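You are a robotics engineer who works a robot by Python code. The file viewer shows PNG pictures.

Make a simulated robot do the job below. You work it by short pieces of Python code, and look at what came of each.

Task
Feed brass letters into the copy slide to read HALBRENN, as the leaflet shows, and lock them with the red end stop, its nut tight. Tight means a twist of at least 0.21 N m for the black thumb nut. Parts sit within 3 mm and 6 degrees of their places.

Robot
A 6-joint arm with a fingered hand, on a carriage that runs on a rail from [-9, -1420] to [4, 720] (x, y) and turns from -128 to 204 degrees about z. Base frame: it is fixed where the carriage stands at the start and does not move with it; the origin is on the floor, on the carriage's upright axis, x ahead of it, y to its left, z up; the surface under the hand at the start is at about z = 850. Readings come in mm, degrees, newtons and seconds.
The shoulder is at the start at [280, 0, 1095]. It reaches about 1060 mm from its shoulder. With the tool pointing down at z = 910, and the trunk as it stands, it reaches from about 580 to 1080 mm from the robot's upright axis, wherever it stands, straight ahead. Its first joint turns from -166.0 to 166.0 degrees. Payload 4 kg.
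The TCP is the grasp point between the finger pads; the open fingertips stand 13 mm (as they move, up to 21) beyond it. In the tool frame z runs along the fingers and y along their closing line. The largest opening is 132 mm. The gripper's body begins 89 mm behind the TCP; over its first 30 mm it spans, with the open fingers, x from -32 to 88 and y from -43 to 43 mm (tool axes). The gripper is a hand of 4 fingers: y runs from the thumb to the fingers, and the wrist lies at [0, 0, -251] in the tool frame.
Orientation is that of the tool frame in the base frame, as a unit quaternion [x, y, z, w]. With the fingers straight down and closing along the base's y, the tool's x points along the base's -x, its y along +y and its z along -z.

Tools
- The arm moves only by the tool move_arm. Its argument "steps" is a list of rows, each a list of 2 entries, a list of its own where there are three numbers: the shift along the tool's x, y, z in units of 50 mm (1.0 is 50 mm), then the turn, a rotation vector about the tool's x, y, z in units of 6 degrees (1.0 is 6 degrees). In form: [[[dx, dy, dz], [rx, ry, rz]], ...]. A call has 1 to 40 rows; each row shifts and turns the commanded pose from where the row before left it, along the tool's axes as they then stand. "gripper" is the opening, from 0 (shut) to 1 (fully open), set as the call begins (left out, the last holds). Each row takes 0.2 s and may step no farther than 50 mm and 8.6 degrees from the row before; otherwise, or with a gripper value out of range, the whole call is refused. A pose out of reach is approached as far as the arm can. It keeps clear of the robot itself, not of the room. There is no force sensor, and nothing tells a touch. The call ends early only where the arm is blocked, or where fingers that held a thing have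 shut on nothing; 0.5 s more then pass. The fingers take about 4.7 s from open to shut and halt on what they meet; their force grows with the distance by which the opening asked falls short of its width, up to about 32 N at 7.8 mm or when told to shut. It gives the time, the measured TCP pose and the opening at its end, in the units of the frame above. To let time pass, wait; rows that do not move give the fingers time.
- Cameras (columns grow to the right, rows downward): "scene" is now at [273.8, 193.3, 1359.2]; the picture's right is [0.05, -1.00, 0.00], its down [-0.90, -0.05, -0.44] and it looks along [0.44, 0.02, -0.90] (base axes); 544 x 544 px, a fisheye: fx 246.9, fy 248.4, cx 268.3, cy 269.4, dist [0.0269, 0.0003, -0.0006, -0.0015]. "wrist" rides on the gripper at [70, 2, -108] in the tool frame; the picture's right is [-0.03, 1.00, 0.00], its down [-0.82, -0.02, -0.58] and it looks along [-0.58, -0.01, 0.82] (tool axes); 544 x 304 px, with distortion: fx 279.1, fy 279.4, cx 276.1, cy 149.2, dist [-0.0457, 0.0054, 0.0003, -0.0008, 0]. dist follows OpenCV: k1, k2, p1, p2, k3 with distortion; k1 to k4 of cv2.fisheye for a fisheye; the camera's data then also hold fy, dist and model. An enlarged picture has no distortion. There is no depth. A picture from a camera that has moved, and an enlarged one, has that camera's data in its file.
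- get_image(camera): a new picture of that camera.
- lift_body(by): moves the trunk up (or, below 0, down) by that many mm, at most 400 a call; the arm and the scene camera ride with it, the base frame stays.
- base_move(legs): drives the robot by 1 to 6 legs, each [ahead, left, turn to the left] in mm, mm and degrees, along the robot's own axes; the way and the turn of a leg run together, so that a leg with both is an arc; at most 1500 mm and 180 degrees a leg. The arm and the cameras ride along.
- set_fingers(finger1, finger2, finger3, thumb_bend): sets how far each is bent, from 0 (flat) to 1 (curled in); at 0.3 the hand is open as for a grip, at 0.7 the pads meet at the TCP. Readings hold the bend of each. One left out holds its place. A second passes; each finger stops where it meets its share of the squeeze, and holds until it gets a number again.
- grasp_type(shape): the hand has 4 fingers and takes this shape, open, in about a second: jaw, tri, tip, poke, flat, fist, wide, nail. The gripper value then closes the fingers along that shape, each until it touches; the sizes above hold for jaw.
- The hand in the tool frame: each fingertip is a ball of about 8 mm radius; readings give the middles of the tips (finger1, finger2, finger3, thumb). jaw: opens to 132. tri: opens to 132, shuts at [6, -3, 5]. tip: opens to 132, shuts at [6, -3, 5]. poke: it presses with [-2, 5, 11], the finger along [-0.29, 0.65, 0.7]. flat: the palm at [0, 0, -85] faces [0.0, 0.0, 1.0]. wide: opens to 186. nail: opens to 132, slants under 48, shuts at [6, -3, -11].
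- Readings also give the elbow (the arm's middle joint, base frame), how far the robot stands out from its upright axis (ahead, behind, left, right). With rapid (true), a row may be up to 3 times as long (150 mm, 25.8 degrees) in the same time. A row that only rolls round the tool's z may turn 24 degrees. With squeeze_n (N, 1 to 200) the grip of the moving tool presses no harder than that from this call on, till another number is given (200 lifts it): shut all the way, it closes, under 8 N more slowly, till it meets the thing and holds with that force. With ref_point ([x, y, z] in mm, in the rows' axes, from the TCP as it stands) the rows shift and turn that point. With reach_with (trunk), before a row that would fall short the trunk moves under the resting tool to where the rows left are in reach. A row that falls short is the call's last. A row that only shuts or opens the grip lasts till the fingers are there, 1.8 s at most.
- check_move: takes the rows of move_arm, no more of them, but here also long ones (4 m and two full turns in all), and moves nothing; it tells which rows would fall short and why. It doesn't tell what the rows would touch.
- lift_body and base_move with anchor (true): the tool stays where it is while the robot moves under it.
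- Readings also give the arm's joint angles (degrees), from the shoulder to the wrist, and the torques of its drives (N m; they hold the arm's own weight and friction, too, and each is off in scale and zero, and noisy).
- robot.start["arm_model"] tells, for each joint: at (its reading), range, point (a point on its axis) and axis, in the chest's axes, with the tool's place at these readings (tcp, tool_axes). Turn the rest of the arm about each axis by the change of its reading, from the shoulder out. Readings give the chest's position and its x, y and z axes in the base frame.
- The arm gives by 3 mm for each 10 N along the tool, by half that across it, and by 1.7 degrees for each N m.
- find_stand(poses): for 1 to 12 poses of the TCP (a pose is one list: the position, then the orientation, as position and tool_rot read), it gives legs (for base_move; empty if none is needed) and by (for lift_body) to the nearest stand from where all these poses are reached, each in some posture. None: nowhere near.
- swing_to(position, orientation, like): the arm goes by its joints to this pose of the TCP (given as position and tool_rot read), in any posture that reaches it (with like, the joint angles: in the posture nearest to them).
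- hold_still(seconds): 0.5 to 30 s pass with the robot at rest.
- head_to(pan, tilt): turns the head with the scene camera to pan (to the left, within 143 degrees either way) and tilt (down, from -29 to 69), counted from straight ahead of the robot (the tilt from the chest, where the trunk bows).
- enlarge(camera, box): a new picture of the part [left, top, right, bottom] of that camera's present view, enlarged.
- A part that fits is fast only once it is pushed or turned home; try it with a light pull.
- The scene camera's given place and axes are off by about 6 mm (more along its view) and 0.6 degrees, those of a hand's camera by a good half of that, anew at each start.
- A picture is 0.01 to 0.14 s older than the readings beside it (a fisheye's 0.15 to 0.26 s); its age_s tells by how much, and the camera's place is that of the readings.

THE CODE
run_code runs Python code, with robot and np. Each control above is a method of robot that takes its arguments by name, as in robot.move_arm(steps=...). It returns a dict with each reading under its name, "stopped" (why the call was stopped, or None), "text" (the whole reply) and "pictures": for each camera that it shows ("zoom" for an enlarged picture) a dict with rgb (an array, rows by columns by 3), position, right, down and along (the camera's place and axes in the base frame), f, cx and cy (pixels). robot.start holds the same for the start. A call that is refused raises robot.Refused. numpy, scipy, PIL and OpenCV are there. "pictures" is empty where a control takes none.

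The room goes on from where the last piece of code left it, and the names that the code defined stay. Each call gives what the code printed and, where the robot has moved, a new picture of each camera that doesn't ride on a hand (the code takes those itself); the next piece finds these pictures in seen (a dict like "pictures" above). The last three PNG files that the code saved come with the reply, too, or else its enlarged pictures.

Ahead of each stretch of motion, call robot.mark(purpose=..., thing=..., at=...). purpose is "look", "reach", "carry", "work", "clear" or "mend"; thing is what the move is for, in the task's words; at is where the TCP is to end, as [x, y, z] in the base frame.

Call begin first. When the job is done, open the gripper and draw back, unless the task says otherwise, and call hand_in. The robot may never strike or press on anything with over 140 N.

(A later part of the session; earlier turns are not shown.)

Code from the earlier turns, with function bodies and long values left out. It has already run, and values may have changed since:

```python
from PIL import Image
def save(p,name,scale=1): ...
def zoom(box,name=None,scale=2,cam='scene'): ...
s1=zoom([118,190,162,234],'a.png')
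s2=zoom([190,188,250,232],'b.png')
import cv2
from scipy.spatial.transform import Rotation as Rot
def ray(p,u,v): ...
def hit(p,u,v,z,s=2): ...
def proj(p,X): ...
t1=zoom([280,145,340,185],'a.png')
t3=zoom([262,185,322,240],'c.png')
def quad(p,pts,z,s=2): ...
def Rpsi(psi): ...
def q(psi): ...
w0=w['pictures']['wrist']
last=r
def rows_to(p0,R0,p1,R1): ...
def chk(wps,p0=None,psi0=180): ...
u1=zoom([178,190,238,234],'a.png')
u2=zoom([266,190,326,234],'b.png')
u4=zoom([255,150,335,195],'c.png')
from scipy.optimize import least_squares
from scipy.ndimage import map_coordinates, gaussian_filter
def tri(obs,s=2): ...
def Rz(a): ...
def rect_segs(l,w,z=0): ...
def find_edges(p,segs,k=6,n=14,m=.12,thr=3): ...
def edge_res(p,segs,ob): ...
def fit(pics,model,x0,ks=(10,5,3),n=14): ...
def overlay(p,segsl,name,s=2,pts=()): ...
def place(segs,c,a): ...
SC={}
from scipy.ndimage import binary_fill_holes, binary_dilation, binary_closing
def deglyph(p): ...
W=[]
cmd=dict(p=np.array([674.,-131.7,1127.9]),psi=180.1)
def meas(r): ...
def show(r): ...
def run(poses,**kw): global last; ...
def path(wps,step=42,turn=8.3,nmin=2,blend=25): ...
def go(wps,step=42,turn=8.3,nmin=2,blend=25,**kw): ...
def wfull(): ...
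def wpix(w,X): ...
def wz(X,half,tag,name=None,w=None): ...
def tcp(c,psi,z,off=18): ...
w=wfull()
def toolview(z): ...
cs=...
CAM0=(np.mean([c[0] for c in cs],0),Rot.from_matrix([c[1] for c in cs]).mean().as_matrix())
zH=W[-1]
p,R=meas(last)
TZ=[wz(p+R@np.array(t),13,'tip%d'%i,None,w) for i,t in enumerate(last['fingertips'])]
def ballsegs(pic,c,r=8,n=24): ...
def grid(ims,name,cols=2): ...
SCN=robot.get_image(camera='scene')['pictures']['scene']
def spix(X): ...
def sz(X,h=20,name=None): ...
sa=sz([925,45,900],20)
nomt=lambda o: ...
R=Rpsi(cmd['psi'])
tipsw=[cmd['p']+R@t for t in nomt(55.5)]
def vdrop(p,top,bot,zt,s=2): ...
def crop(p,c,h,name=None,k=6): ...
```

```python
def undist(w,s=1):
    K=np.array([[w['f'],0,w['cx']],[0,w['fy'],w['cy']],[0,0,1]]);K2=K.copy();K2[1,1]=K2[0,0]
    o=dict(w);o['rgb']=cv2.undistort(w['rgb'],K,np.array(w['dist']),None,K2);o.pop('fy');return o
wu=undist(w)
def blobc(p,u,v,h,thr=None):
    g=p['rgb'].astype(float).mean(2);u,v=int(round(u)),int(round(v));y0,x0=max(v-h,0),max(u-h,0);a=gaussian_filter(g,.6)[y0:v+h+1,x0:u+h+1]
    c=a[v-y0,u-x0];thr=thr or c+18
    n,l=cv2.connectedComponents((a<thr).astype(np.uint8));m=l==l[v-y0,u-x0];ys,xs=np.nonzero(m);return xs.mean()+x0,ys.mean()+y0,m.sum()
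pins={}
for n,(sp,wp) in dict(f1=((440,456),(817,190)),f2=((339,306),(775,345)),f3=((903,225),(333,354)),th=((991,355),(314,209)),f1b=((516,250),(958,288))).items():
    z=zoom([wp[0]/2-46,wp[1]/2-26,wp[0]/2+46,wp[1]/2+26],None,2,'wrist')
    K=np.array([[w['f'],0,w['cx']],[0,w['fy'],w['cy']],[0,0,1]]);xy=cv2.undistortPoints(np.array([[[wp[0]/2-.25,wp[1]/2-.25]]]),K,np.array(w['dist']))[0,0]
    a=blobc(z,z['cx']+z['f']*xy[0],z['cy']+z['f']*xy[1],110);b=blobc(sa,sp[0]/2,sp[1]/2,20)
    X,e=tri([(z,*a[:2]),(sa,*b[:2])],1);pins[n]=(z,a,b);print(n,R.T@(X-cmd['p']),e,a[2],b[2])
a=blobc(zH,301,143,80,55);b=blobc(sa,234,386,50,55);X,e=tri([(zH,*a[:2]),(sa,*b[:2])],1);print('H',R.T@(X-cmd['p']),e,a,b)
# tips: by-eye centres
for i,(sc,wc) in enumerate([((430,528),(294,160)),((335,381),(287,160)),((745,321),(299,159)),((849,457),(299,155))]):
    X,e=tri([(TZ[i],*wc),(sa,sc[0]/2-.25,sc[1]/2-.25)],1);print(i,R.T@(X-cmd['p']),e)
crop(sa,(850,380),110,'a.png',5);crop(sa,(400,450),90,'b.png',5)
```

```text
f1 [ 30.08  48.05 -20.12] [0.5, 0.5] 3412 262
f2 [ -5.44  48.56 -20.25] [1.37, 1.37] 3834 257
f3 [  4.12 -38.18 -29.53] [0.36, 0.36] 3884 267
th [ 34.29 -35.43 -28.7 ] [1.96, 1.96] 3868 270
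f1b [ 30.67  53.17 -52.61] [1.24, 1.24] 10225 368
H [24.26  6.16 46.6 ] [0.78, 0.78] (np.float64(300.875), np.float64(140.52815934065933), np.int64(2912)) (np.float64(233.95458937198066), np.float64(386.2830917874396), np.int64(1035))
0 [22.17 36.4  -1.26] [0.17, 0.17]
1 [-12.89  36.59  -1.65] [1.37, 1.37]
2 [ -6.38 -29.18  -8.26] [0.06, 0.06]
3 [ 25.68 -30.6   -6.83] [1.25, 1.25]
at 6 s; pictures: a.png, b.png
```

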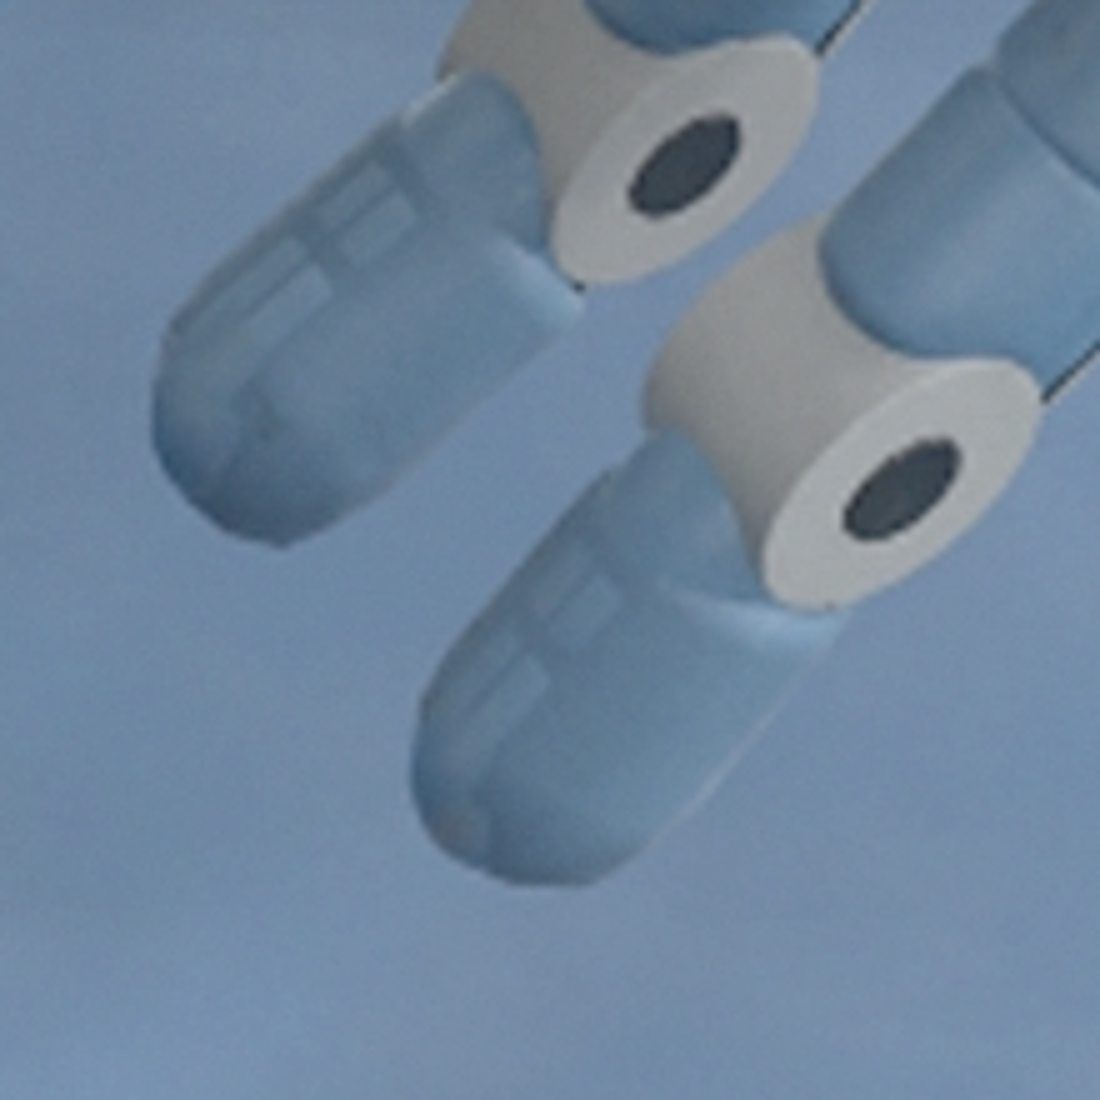

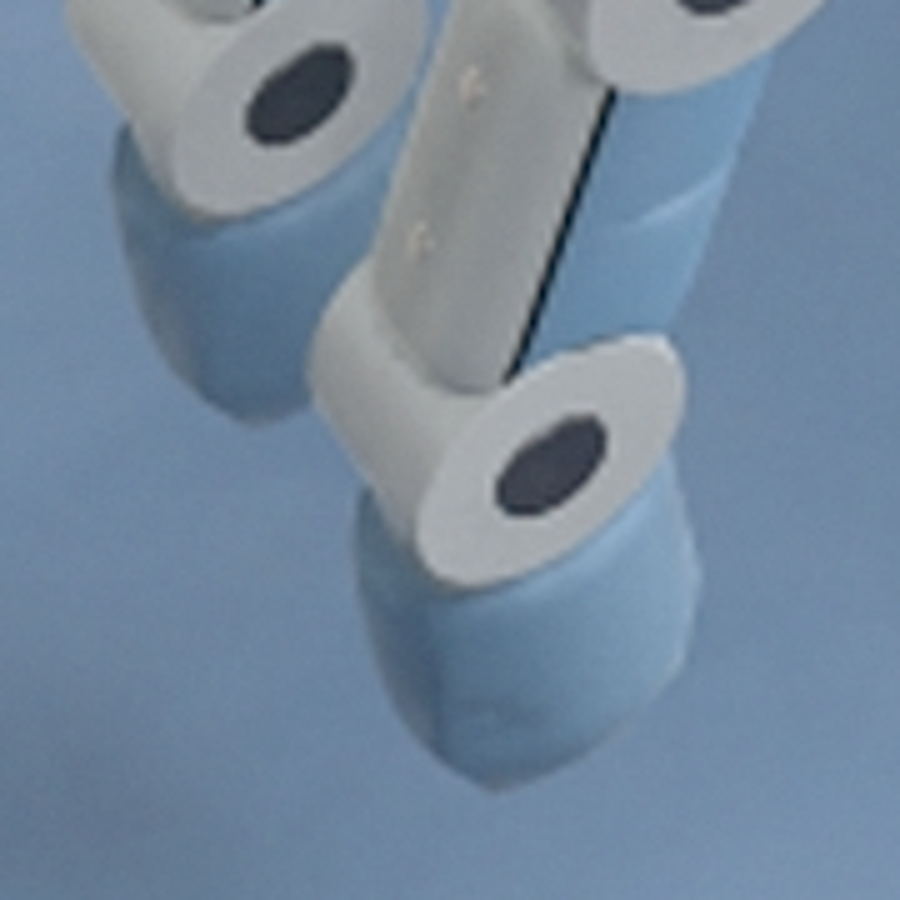

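```python
def wcam(z,cp,dr):
    t=dict(z);t['position']=np.array(cp,float);M=Rot.from_rotvec(np.radians(dr)).as_matrix()@CAM0[1]
    t['right'],t['down'],t['along']=M[:,0],M[:,1],M[:,2];return t
tipobs=[((430,528),(294,160)),((335,381),(287,160)),((745,321),(299,159)),((849,457),(299,155))]
Ha=blobc(zH,301,143,80,55);Hb=blobc(sa,234,386,50,55)
def res(x):
    cp,dr,so,pg,Hh=x[:3],x[3:6],x[6:9],x[9:12],x[12:15];o=[]
    S=lambda X:proj(sa,cmd['p']+R@X+so)
    for n,(sx,sy) in dict(f1=(1,1),f2=(-1,1),f3=(-1,-1),th=(1,-1)).items():
        X=np.array([17.65*sx+pg[0],pg[1]*sy,pg[2]]);z,a,b=pins[n]
        o+=list((proj(wcam(z,cp,dr),X)-a[:2])/2)+list((S(X)-b[:2])/.7)
    for i,(sc,wc) in enumerate(tipobs):
        X=nomt(55.4)[i];o+=list((proj(wcam(TZ[i],cp,dr),X)-wc)/6)+list((S(X)-(np.array(sc)/2-.25))/2.5)
    o+=list((proj(wcam(zH,cp,dr),Hh)-[301,142.5])/1)+list((S(Hh)-Hb[:2])/.7)
    return np.r_[o,(cp-[70,2,-108])/2.5,dr/.3,so/8]
s=least_squares(res,[70,2,-108,0,0,0,0,0,0,9,48,-15,20,0,56]);print(s.x,'\n',np.sqrt(np.diag(np.linalg.inv(s.jac.T@s.jac))),'\n',s.fun)
CP,CR=s.x[:3].copy(),s.x[3:6].copy()
t=wcam(zH,CP,CR);zt=s.x[14]
print(fit([t],lambda v:place(rect_segs(v[3],v[4]),[v[0],v[1],zt],v[2]),[s.x[12],s.x[13],90,30,26.5])[0])
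```

```text
[  65.63   -4.14 -109.95   -1.74    1.77   -0.82   -2.77   -1.81    6.7     6.25   48.07  -13.33   20.24    4.63   55.26] 
 [0.51 0.55 0.55 0.21 0.21 0.13 2.39 1.31 1.57 0.34 0.17 0.38 0.42 0.26 0.57] 
 [ -2.05   8.2   -1.59  -6.62   1.41  -4.18   0.94  -0.79  15.84  -0.76  -8.5    0.85 -15.63  -4.45   7.42   5.68   1.32   0.09   1.48  -1.6    1.79  -0.48
   1.62   0.15   2.41   0.41  -0.75   0.48   4.12  -0.18  -1.06   0.4    1.06   1.39   1.33   1.26  -1.75  -2.46  -0.78  -5.79   5.91  -2.72  -0.35  -0.23
   0.84]
[19.99  4.32 89.35 29.68 26.03]
at 6 s; pictures: none, as the robot has not moved
```

```python
def res(x):
    cp,dr,so,pg,Hh=x[:3],x[3:6],x[6:9],x[9:12],x[12:15];o=[]
    S=lambda X:proj(sa,cmd['p']+R@X+so)
    for n,(sx,sy) in dict(f1=(1,1),f2=(-1,1),f3=(-1,-1),th=(1,-1)).items():
        X=np.array([17.65*sx+pg[0],pg[1]*sy,pg[2]])+(x[15:18] if n=='th' else 0);z,a,b=pins[n]
        o+=list((proj(wcam(z,cp,dr),X)-a[:2])/2)+list((S(X)-b[:2])/.7)
    for i,(sc,wc) in enumerate(tipobs):
        X=nomt(55.4)[i];o+=list((proj(wcam(TZ[i],cp,dr),X)-wc)/6)+list((S(X)-(np.array(sc)/2-.25))/2.5)
    o+=list((proj(wcam(zH,cp,dr),Hh)-[301,142.5])/1)+list((S(Hh)-Hb[:2])/.7)
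    return np.r_[o,(cp-[70,2,-108])/2.5,dr/.3,so/8]
s=least_squares(res,[70,2,-108,0,0,0,0,0,0,9,48,-15,20,0,56,0,0,0]);print(s.x,'\n',np.sqrt(np.diag(np.linalg.inv(s.jac.T@s.jac))),'\n',s.fun)
CP,CR=s.x[:3].copy(),s.x[3:6].copy();PG=s.x[9:12].copy();PGT=s.x[15:18].copy();SO=s.x[6:9].copy()
t=wcam(zH,CP,CR);zt=s.x[14]
print(fit([t],lambda v:place(rect_segs(v[3],v[4]),[v[0],v[1],zt],v[2]),[s.x[12],s.x[13],90,30,26.5])[0])
```

```text
[  67.52    1.85 -105.3    -0.09    0.15    0.21  -22.61    8.93   19.14    8.06   47.57  -14.2    19.51    4.68   52.81    0.5     6.87   -3.31] 
 [0.52 0.59 0.56 0.21 0.22 0.16 2.56 1.42 1.68 0.35 0.19 0.37 0.42 0.25 0.57 0.36 0.39 0.43] 
 [-0.69  1.79  0.29 -1.87  1.2  -1.75  0.45  0.48 -0.42 -0.79 -0.14  0.83 -0.09 -0.07 -0.18 -0.12  0.46 -0.01 -0.17 -0.19  1.35  0.37 -0.56  0.69 -0.65  0.93
 -0.53  0.67 -0.68  0.5  -0.21  1.42  0.01  0.01  0.01  0.01 -0.99 -0.06  1.08 -0.31  0.5   0.68 -2.83  1.12  2.39]
[18.92  4.58 90.09 28.58 25.31]
at 6 s; pictures: none, as the robot has not moved
```

```python
tgt=cmd['p']+R@[1.4,4.7,0];tgt[2]=874.5
robot.mark(purpose='reach',thing='brass letter H',at=tgt.tolist())
go([[tgt[0],tgt[1],895,195.3],[*tgt,195.3]],step=20,gripper=40/132)
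w=wfull();save(w,'a.png',2);pin=cmd['p']+R@[17.65,0,5];zH2=wz(pin,30,'H','b.png',w);sb=sz(pin+[5,0,10],20,'c.png')
print(w['position']-R@[70,2,-108]-cmd['p'])
```

```text
t 8.1 stop None cmd [929.77  49.91 874.5 ] 195.3 err [0.23 1.49 1.  ] [0.  0.  0.1] open 40.2
  tips [[17.7, 27.9, 4.8], [-17.4, 28.2, 5.0], [-18.4, -28.6, 5.0], [18.4, -28.2, 4.5]] j7 -118.2 tq [-1.6, -31.58, -0.68, -6.41, -0.02, -0.17, 0.16]
[ 0.18  0.73 -0.5 ]
at 8 s; pictures: scene, a.png, b.png, c.png
```

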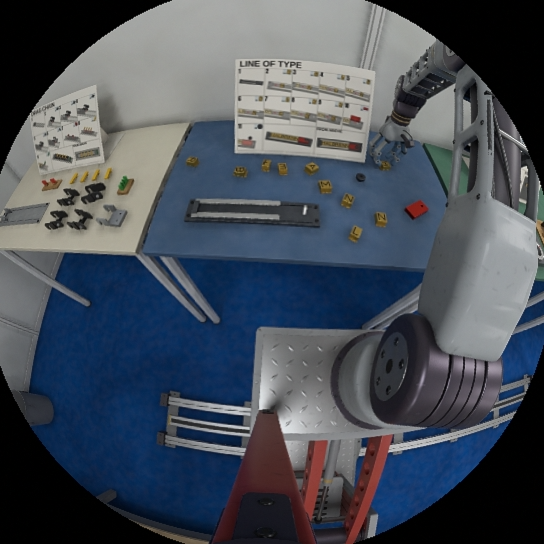

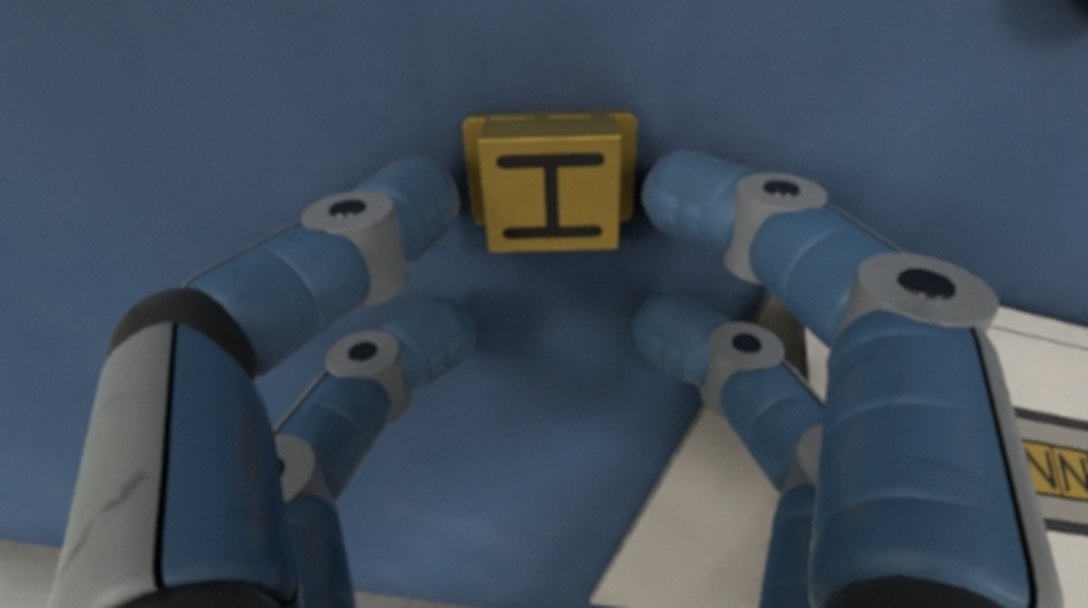

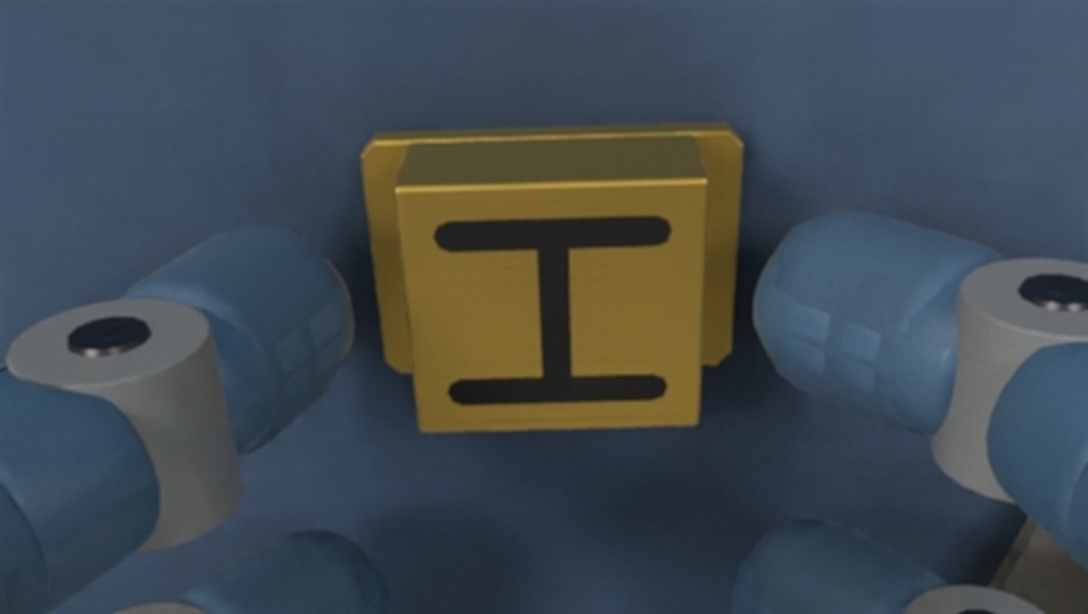

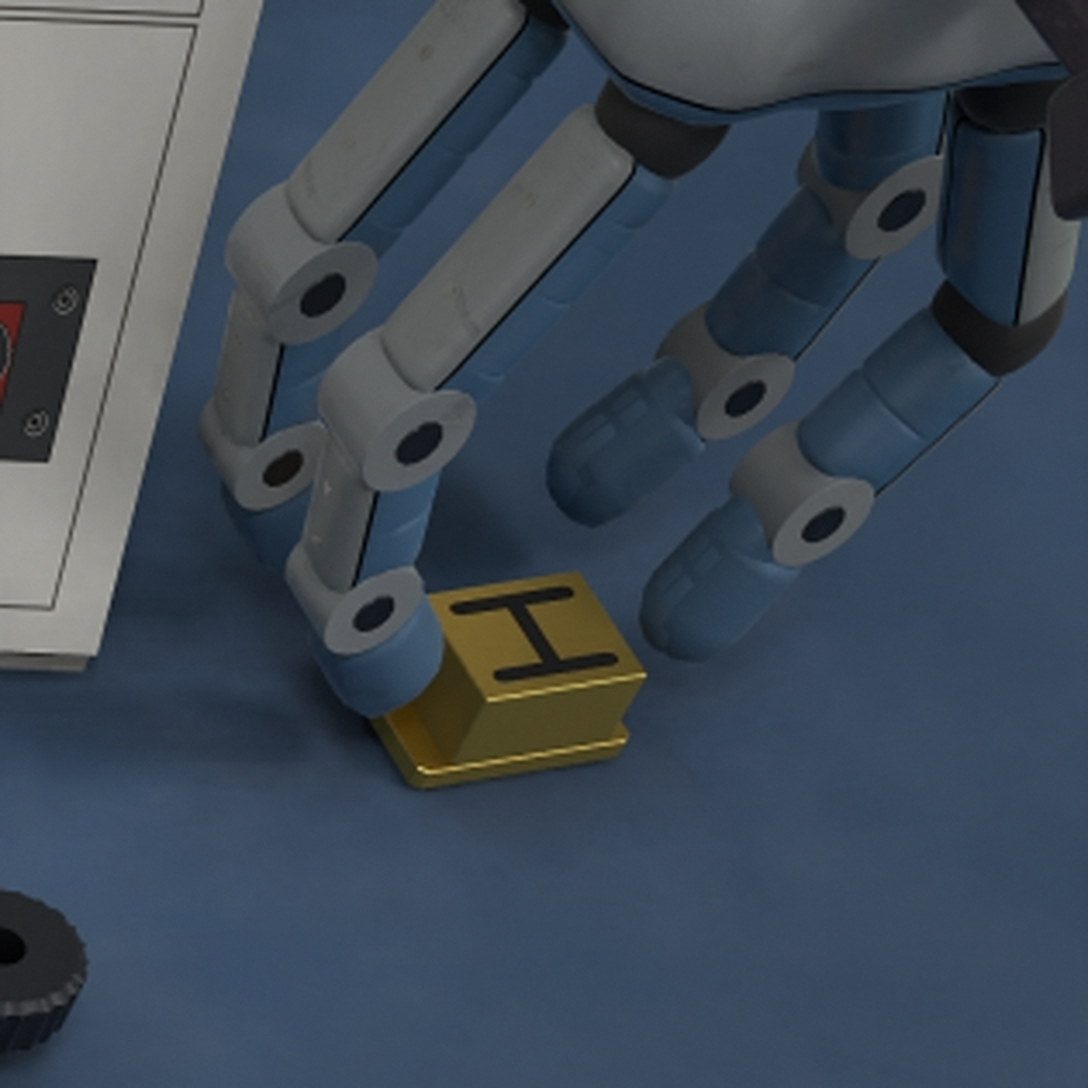

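```python
def glyph(z,cp,dr,zt,c,half=18,res_=.1):
    t=wcam(z,cp,dr);g=np.arange(-half,half,res_);X,Y=np.meshgrid(c[0]+g,c[1]+g,indexing='ij');P=proj(t,np.stack([X,Y,np.full_like(X,zt)],-1))
    I=map_coordinates(z['rgb'][...,0].astype(float),[P[...,1],P[...,0]],order=1)
    br=I>95;m=binary_fill_holes(br)&~br;n,l,st,_=cv2.connectedComponentsWithStats(m.astype(np.uint8));m=l==1+st[1:,4].argmax()
    return np.array([X[m].mean(),Y[m].mean(),X[m].std(),Y[m].std()])
np.set_printoptions(precision=3)
for z,zt,c in ((zH,52.8,(19,4.6)),(zH2,4,(17.6,0))):
    t=wcam(z,CP,CR);print(fit([t],lambda v:place(rect_segs(v[3],v[4]),[v[0],v[1],zt],v[2]),[*c,90,28.6,25.3],ks=(8,4,3))[0],glyph(z,CP,CR,zt,c),zt-CP[2])
np.set_printoptions(precision=2)
t=wcam(zH2,CP,CR);print(hit(t,354,315,5),hit(t,754,308,5))
```

```text
[18.929  4.581 90.024 28.577 25.327] [19.101  4.636  7.472  5.415] 158.09645418150453
[17.303  0.201 89.873 28.528 25.981] [17.16   0.164  7.49   5.47 ] 109.29645418150453
[ 17.24 -19.59   5.  ] [16.81 19.76  5.  ]
at 8 s; pictures: none, as the robot has not moved
```

```python
def here(dz=0): return [*(cmd['p']+[0,0,dz]),cmd['psi']]
P=here(-1.8);run([P,P,P],gripper=25.5/132)
CP=np.array([68.8,1.85,-107.8]);CR=np.array([-.09,.15,.21])
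def fitletter(z,c,a=90,wd=26,L=29.6,ks=(12,6,3),free=False):
    t=wcam(z,CP,CR)
    if free:
        mod=lambda v:place(rect_segs(L,v[4])@Rz(v[3]).T@Rot.from_rotvec(np.radians([v[5],v[6],0])).as_matrix().T,v[:3],0)
        return fit([t],mod,[*c,a,wd,0,0],ks=ks,n=30)[0]
    return fit([t],lambda v:place(rect_segs(L,v[4]),v[:3],v[3]),[*c,a,wd],ks=ks,n=30)[0]
w=wfull();pin=cmd['p']+R@[17.65,0,5];zH3=wz(pin,30,'Hheld','b.png',w);sb=sz(pin+[5,0,10],20,'c.png')
print(fitletter(zH,[19,4.6,55]),fitletter(zH2,[17,0,5]),fitletter(zH3,[17,0,3.5]))
print(fitletter(zH2,[17,0,5],free=True),fitletter(zH3,[17,0,3.5],free=True))
```

```text
t 9.2 stop None cmd [929.77  49.91 872.7 ] 195.3 err [0.13 0.29 0.8 ] [0.  0.  0.1] open 24.1
  tips [[18.4, 20.0, 3.5], [-17.7, 5.8, -0.2], [-18.1, -6.4, -2.2], [18.0, -19.9, 3.9]] j7 -118.2 tq [-1.29, -32.94, -0.74, -6.45, -0.01, -0.21, 0.18]
[18.47  4.67 55.94 90.06 26.21] [16.71  0.13  5.57 89.92 26.94] [17.91  0.2   2.13 90.19 26.71]
[16.84  0.12  5.42 89.57 26.48 -1.01 -2.11] [18.14  0.21  1.86 90.04 25.9  -0.26 -3.91]
at 9 s; pictures: scene, b.png, c.png
```

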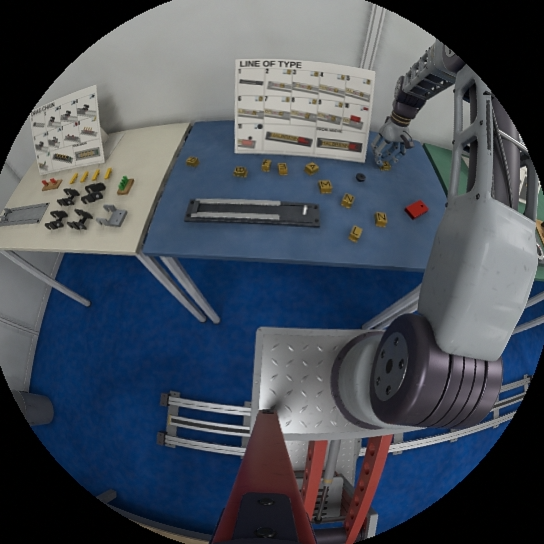

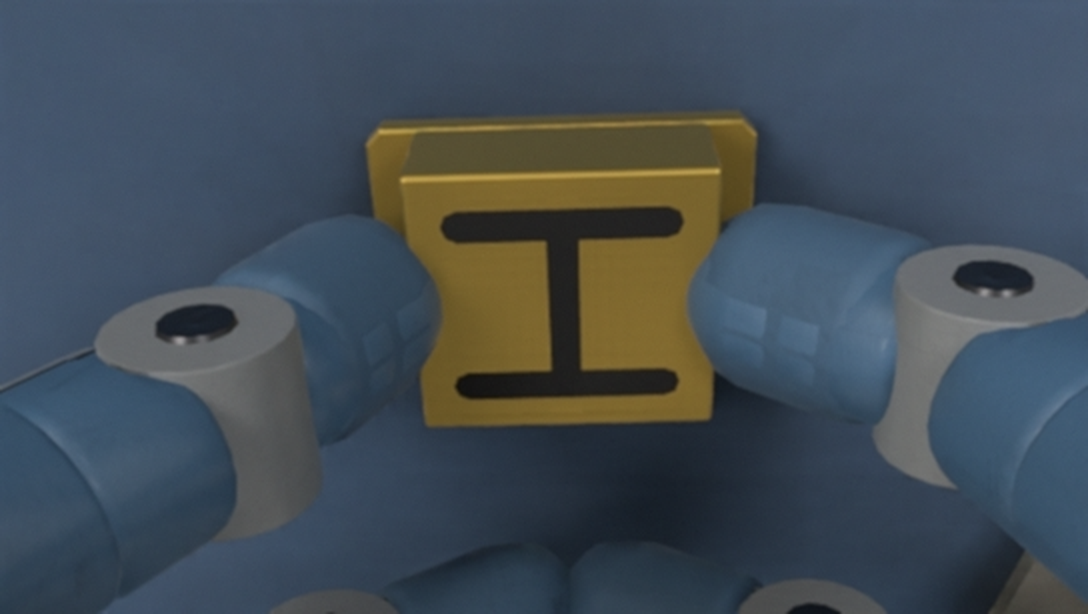

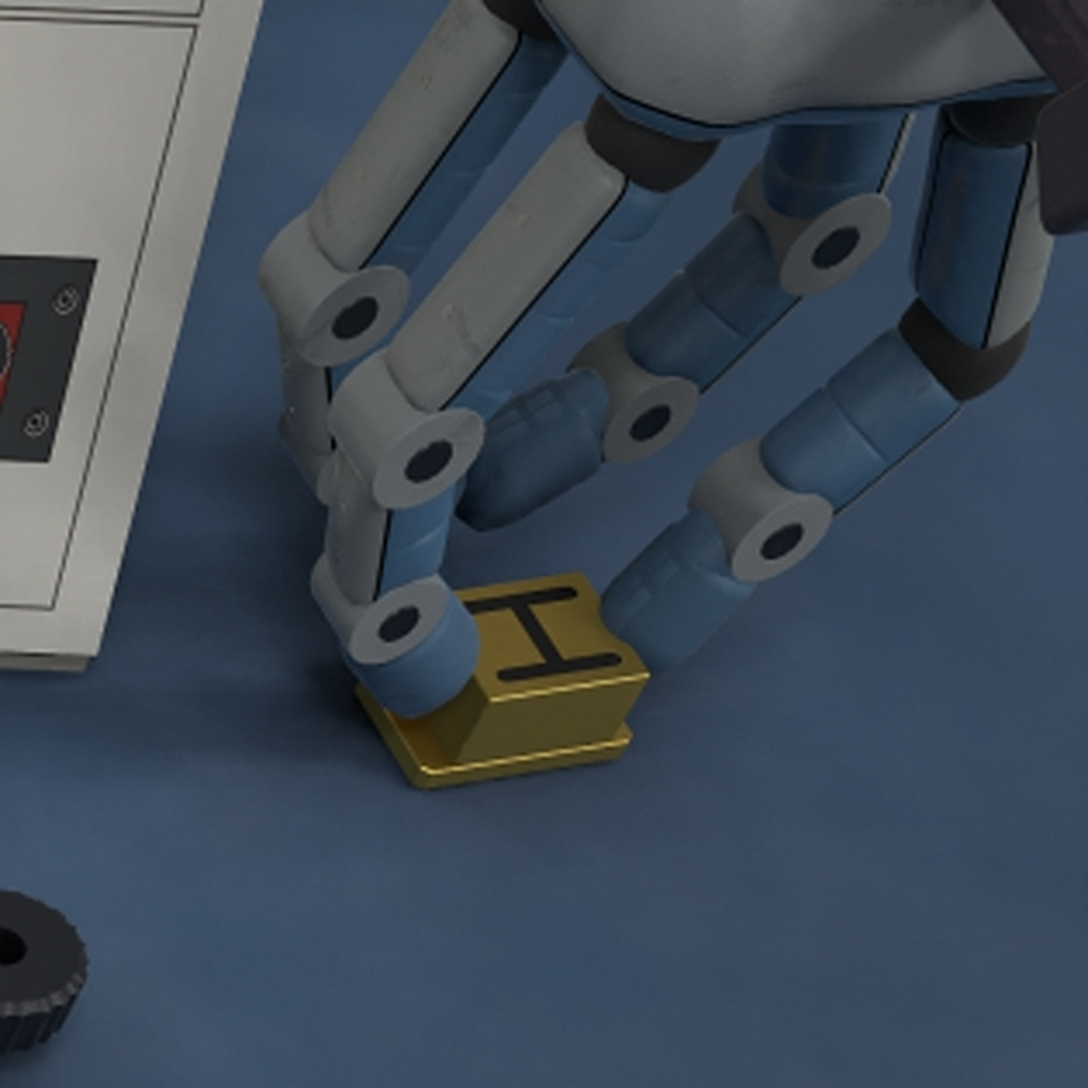

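```python
print(last['bend'])
r=robot.set_fingers(finger2=0.57,finger3=0.57);last=r;show(r);print(r['bend'])
w=wfull();zH4=wz(pin,30,'Hheld','b.png',w);save(w,'a.png',2)
print(fitletter(zH4,[17.9,0,2.5],ks=(6,3)))
```

```text
[0.63, 0.73, 0.73, 0.62]
t 10.1 stop None cmd [929.77  49.91 872.7 ] 195.3 err [ 0.13  1.09 -0.6 ] [0.  0.  0.1] open 26.0
  tips [[17.7, 21.7, 5.1], [-18.2, 30.2, 4.8], [-17.3, -29.6, 5.3], [18.3, -20.0, 5.4]] j7 -118.2 tq [-1.18, -30.48, -0.34, -6.22, 0.02, 0.01, 0.12]
[0.62, 0.56, 0.56, 0.62]
[17.86  0.24  3.05 90.1  26.78]
at 10 s; pictures: scene, b.png, a.png
```

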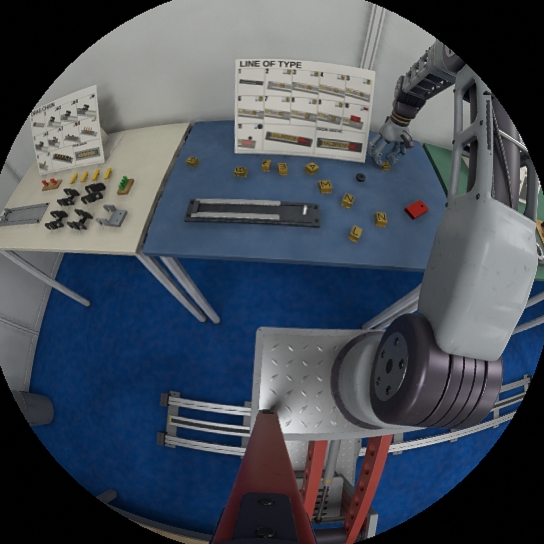

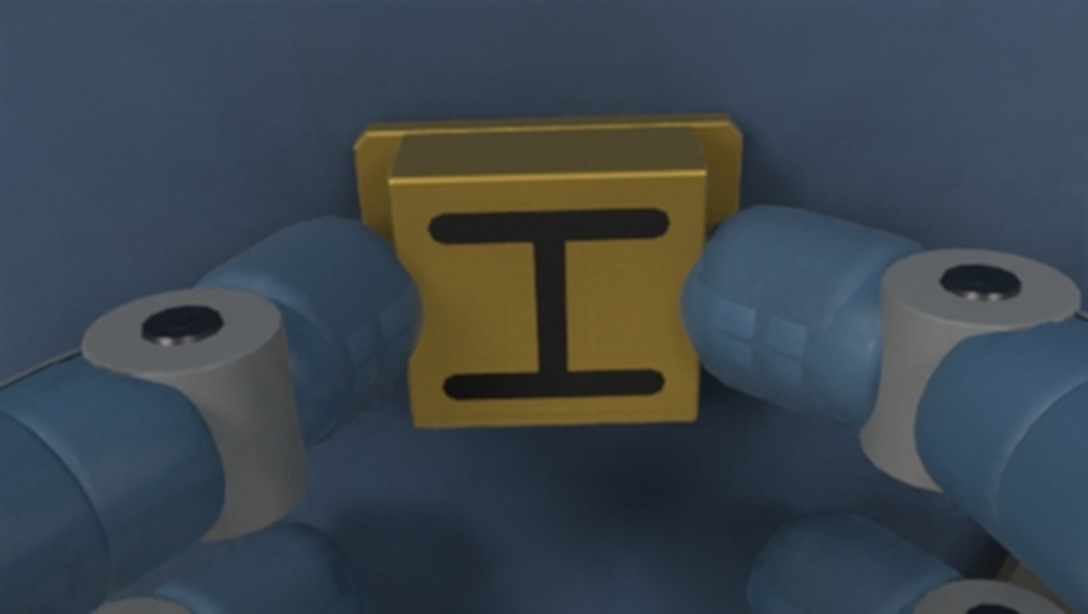

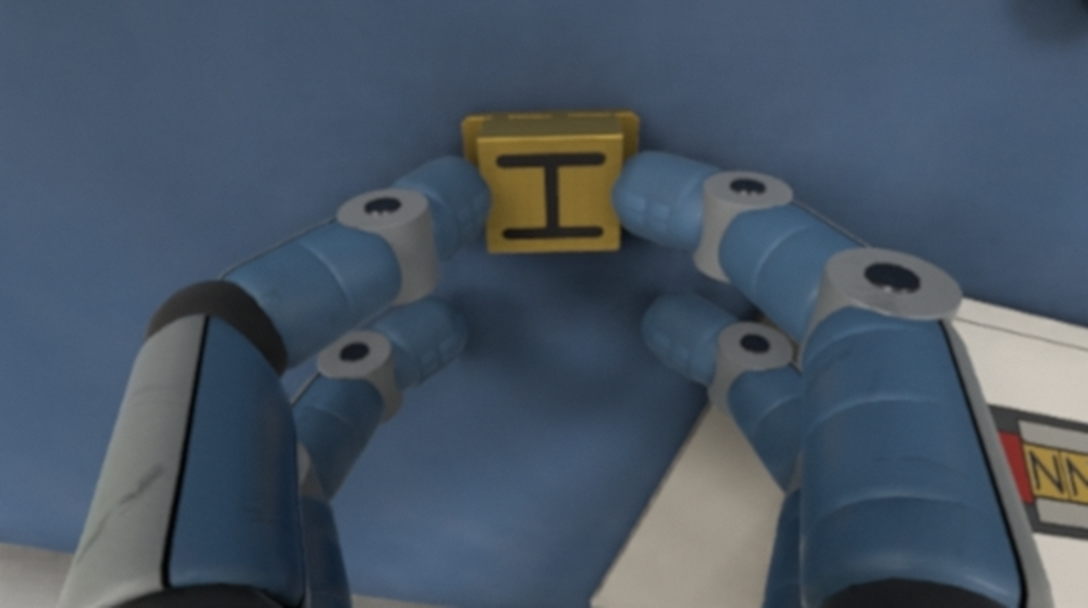

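```python
robot.mark(purpose='carry',thing='brass letter H',at=[680,342,883])
run([here(3),here(9),here(18),here(28)])
assert 24<last['opening']<29
def held(tag,name=None,half=30): return wz(cmd['p']+Rpsi(cmd['psi'])@[17.65,0,5],half,tag,name)
z=held('Hheld');f=fitletter(z,[17.9,0,3],ks=(8,4,3));print(f)
assert abs(f[2]-3)<2.5
go([[905,80,925,186],[680,342,920,89.6]],step=35,turn=8)
w=wfull();save(w,'a.png',2);z=held('Hheld','b.png');print(fitletter(z,[17.9,0,3],ks=(8,4,3)))
sc1=sz([680,355,885],28,'c.png')
```

```text
t 11.3 stop None cmd [929.77  49.91 900.7 ] 195.3 err [-0.57 -1.81  0.7 ] [0.  0.  0.1] open 26.0
  tips [[17.7, 21.7, 5.1], [-18.6, 31.9, 5.4], [-17.5, -30.8, 4.7], [18.3, -20.0, 5.4]] j7 -118.3 tq [-1.45, -31.87, -0.22, -7.58, -0.07, 0.01, 0.16]
[17.82  0.28  3.38 90.04 26.78]
t 14.8 stop None cmd [680. 342. 920.] 89.6 err [-1.  -1.1 -0.5] [-0.16 -0.16 -0.25] open 26.0
  tips [[17.7, 21.7, 5.1], [-18.6, 31.9, 5.4], [-17.5, -30.8, 4.7], [18.3, -20.0, 5.4]] j7 20.5 tq [-0.94, -20.13, -0.44, -5.01, 0.1, -0.22, 0.0]
[17.26  0.15  4.6  90.03 26.78]
at 15 s; pictures: scene, a.png, b.png, c.png
```

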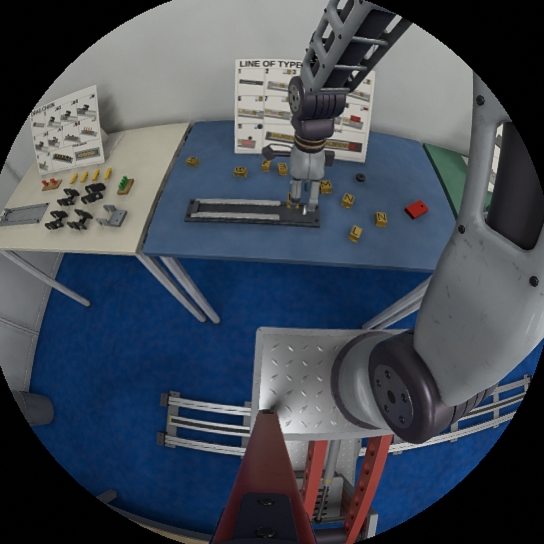

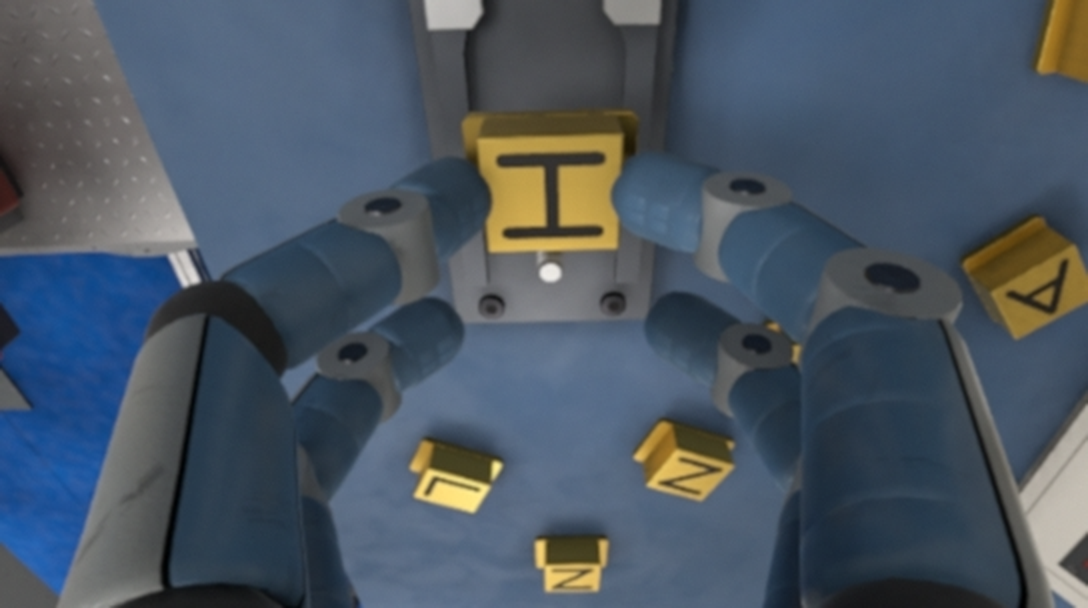

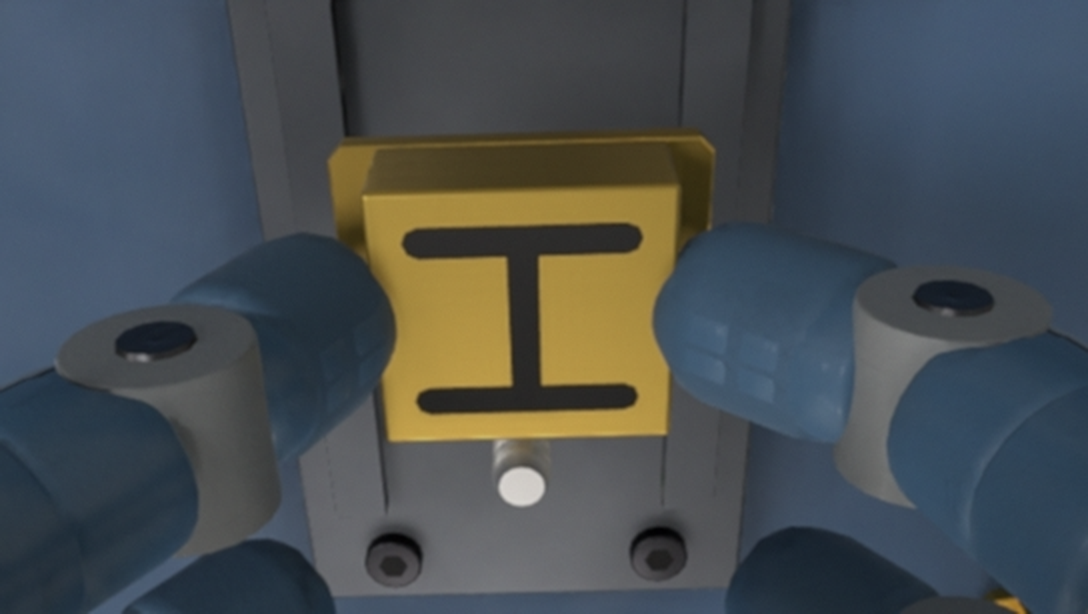

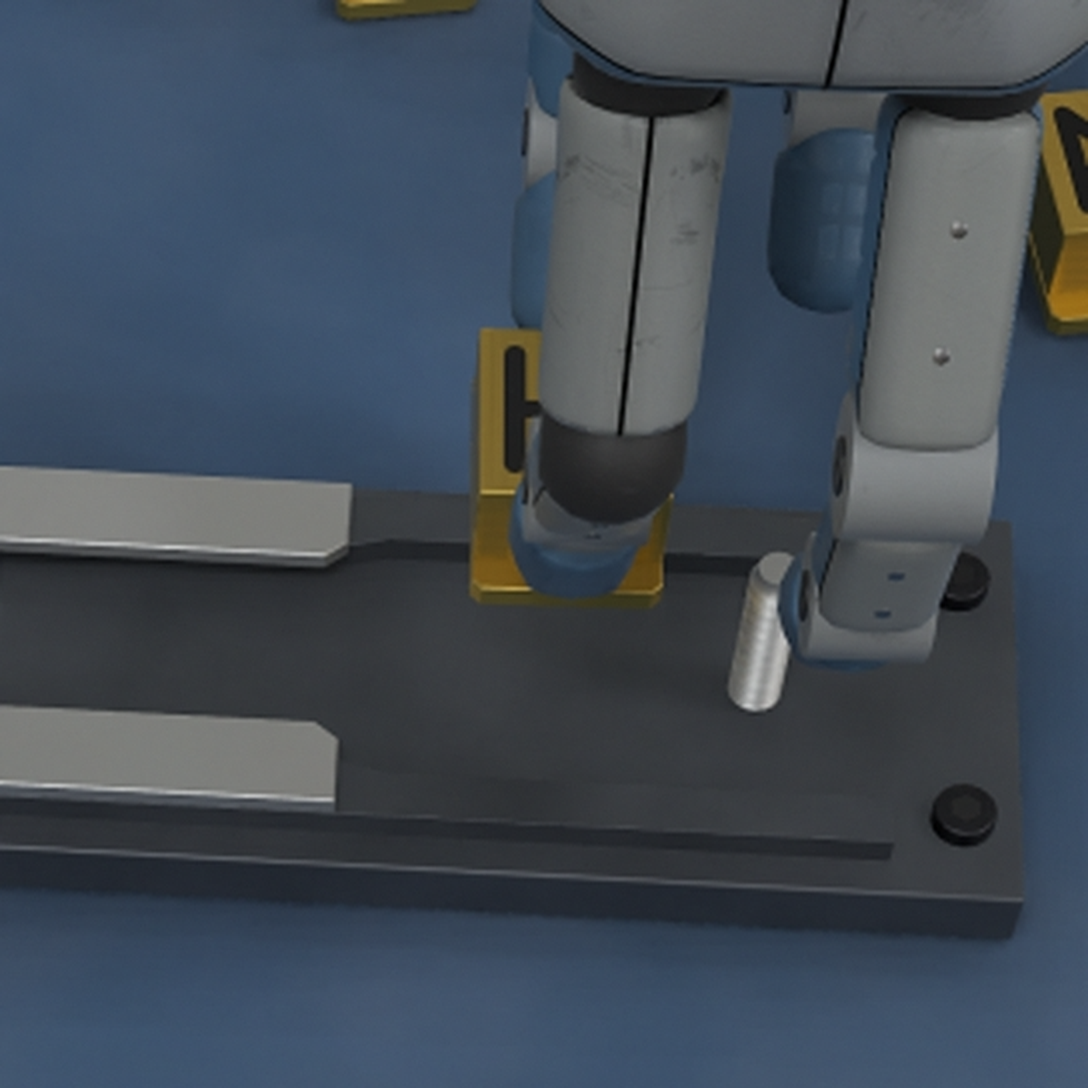

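```python
def cw(z):
    t=wcam(z,CP,CR);Rr=Rpsi(z['cpsi']);t['position']=z['cp']+Rr@t['position']
    for k in('right','down','along'): t[k]=Rr@t[k]
    return t
m1=wz([680,385,868],24,'mouth','a.png',w);m2=wz([680,303,865],24,'end','b.png',w)
for n in ('A','L','N1','N2'):
    z=wz([SC[n][0]-3,SC[n][1]+2,870],32,n,None,w)
print(w['position']-Rpsi(cmd['psi'])@[70,2,-108]-cmd['p'])
for p,pts in ((s2,[(896,449),(863,681)]),(u2,[(876,467),(881,701)])):
    print([hit(p,u,v,867) for u,v in pts])
print([hit(s2,u,v,870.5) for u,v in[(298,360),(287,417),(264,431),(219,594),(240,611),(229,672)]],hit(s2,651,440,891))
print([hit(u2,u,v,870.5) for u,v in[(269,376),(266,433),(245,447),(233,614),(256,631),(252,692)]],hit(u2,695,461,891))
print([hit(u1,u,v,870.5) for u,v in[(349,324),(423,401),(382,561),(274,630)]])
```

```text
[-2.39 -0.68 -0.4 ]
[array([700.29, 291.21, 867.  ]), array([655.43, 291.52, 867.  ])]
[array([699.51, 289.81, 867.  ]), array([655.01, 290.52, 867.  ])]
[array([710.19, 385.69, 870.5 ]), array([698.72, 385.46, 870.5 ]), array([695.77, 388.55, 870.5 ]), array([663.97, 389.9 , 870.5 ]), array([660.93, 386.17, 870.5 ]), array([649.48, 385.82, 870.5 ])] [679.33 322.84 891.  ]
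[array([709.37, 383.85, 870.5 ]), array([698.07, 383.94, 870.5 ]), array([695.16, 387.07, 870.5 ]), array([663.16, 387.75, 870.5 ]), array([660.18, 384.2 , 870.5 ]), array([648.9 , 384.41, 870.5 ])] [678.49 321.26 891.  ]
[array([711.71, 611.42, 870.5 ]), array([696.84, 596.93, 870.5 ]), array([665.3 , 597.51, 870.5 ]), array([651.38, 611.42, 870.5 ])]
at 15 s; pictures: a.png, b.png
```

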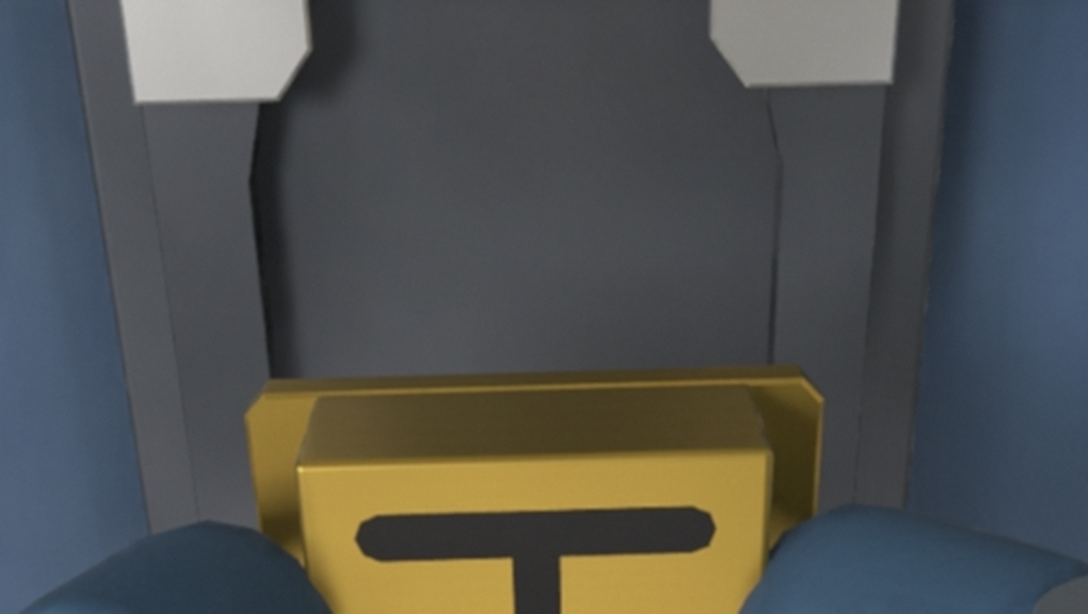

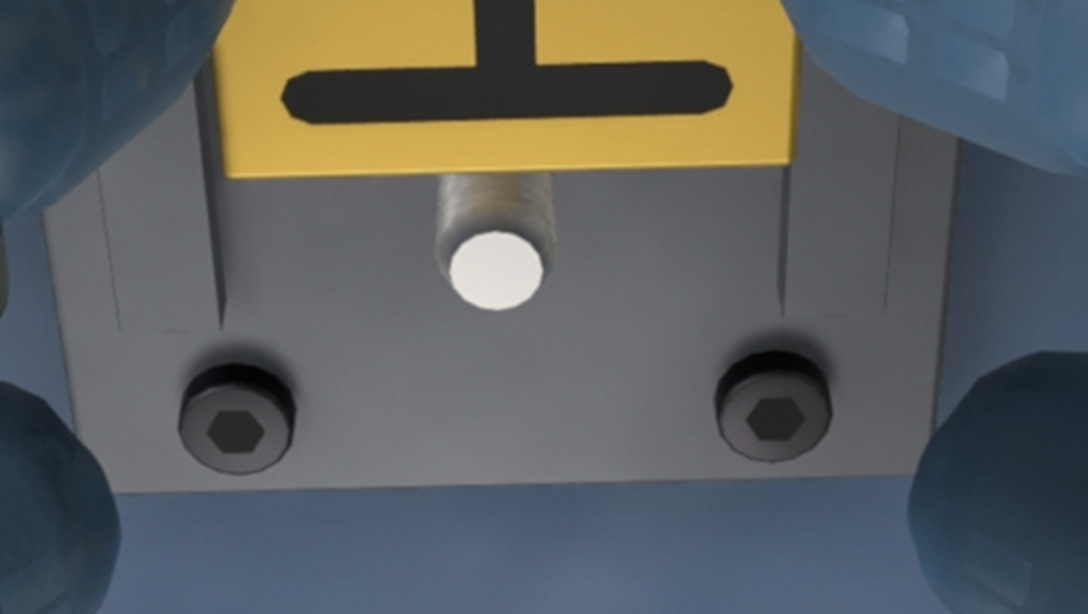

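```python
c1,c2=cw(m1),cw(m2)
for fl in (858,860,862):
    L_=np.array([hit(c1,u,v,fl+7.4) for u,v in[(135,102),(278,98),(311,48),(712,37),(747,86),(892,82)]])
    print(fl,'lips',(L_[0]+L_[5])/2,L_[5]-L_[0],(L_[2]+L_[3])/2,L_[3]-L_[2])
    B_=np.array([hit(c1,u,v,fl+4.8) for u,v in[(259,103),(768,90),(249,180),(780,165)]]);print('  walls',B_[1]-B_[0],B_[3]-B_[2],(B_[3]+B_[2])/2)
    a,b=hit(c2,236,431,fl+4),hit(c2,775,419,fl+4);print('  bolts',(a+b)/2,b-a,'stud',hit(c2,496,270,fl+28))
t=wcam(m1,CP,CR);print(hit(t,246,418,17.5),hit(t,824,403,17.5),hit(t,298,467,3.5),hit(t,772,452,3.5))
for z in W[-4:]:
    n=z['tag'];print(n,fit([cw(z)],lambda v:place(rect_segs(v[3],v[4]),[v[0],v[1],869.5],v[2]),[SC[n][0]-3,SC[n][1]+2,*SC[n][2:]],ks=(14,8,4))[0],SC[n])
```

```text
858 lips [679.25 385.92 865.4 ] [61.67 -0.78  0.  ] [679.31 389.53 865.4 ] [32.21 -0.39  0.  ]
  walls [42.18 -0.57  0.  ] [45.   -0.47  0.  ] [679.04 379.34 862.8 ]
  bolts [678.12 290.62 862.  ] [44.88 -0.43  0.  ] stud [678.59 321.08 886.  ]
860 lips [679.29 386.23 867.4 ] [60.91 -0.77  0.  ] [679.35 389.79 867.4 ] [31.81 -0.38  0.  ]
  walls [41.67 -0.56  0.  ] [44.45 -0.46  0.  ] [679.08 379.72 864.8 ]
  bolts [678.17 292.07 864.  ] [44.34 -0.43  0.  ] stud [678.64 322.34 888.  ]
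862 lips [679.32 386.53 869.4 ] [60.15 -0.76  0.  ] [679.38 390.05 869.4 ] [31.42 -0.38  0.  ]
  walls [41.16 -0.55  0.  ] [43.91 -0.46  0.  ] [679.12 380.1  866.8 ]
  bolts [678.22 293.52 866.  ] [43.8  -0.42  0.  ] stud [678.69 323.61 890.  ]
[ 29.66 -19.65  17.5 ] [29.5  20.35 17.5 ] [ 30.88 -14.37   3.5 ] [30.94 15.23  3.5 ]
A [854.79 295.83 -48.8   29.65  30.42] [859.14 294.31 -48.76  30.37  29.75]
L [628.16 193.47 -26.72  29.53  22.48] [629.18 191.68 -26.73  30.29  23.1 ]
N1 [736.71 200.43 -25.05  29.48  27.68] [739.28 198.07 -24.99  30.49  28.27]
N2 [682.35 114.52  -1.83  29.56  27.35] [684.25 110.75  -1.78  30.48  28.07]
at 15 s; pictures: none, as the robot has not moved
```

```python
PS=89.4
def cx(y): return 679.3+0.0107*(y-386.4)
def lp(y,z,off,psi=PS):
    o=Rpsi(psi)@[off[0],off[1],0];return [cx(y)-o[0],y-o[1],z,psi]
off=(17.8,.35)
def gl(z,zt=3.5): return glyph(z,CP,CR,zt,(17.7,0))
g0=gl(W[-7]);print(W[-7]['tag'],g0,gl(zH4))
go([lp(364,900,off),lp(364,882.7,off)],step=14)
w=wfull();save(w,'a.png',2);z=held('Hheld');print(gl(z));m3=wz([680,378,868],24,'mouth','b.png',w);sc1=sz([680,375,870],22,'c.png')
print(w['position']-Rpsi(cmd['psi'])@[70,2,-108]-cmd['p'])
```

```text
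Hheld [17.78  0.24  7.69  5.57] [17.44  0.13  7.77  5.74]
t 16.2 stop None cmd [678.52 346.2  882.7 ] 89.4 err [ 0.18 -0.4   0.5 ] [-0.16 -0.16  0.11] open 25.9
  tips [[17.7, 21.7, 5.1], [-18.6, 31.9, 5.4], [-17.5, -30.8, 4.7], [18.3, -20.0, 5.4]] j7 21.0 tq [-1.13, -20.67, -0.24, -3.59, 0.15, -0.15, 0.09]
[17.73  0.23  7.71  5.55]
[-0.76  0.22 -0.7 ]
at 16 s; pictures: scene, a.png, b.png, c.png
```

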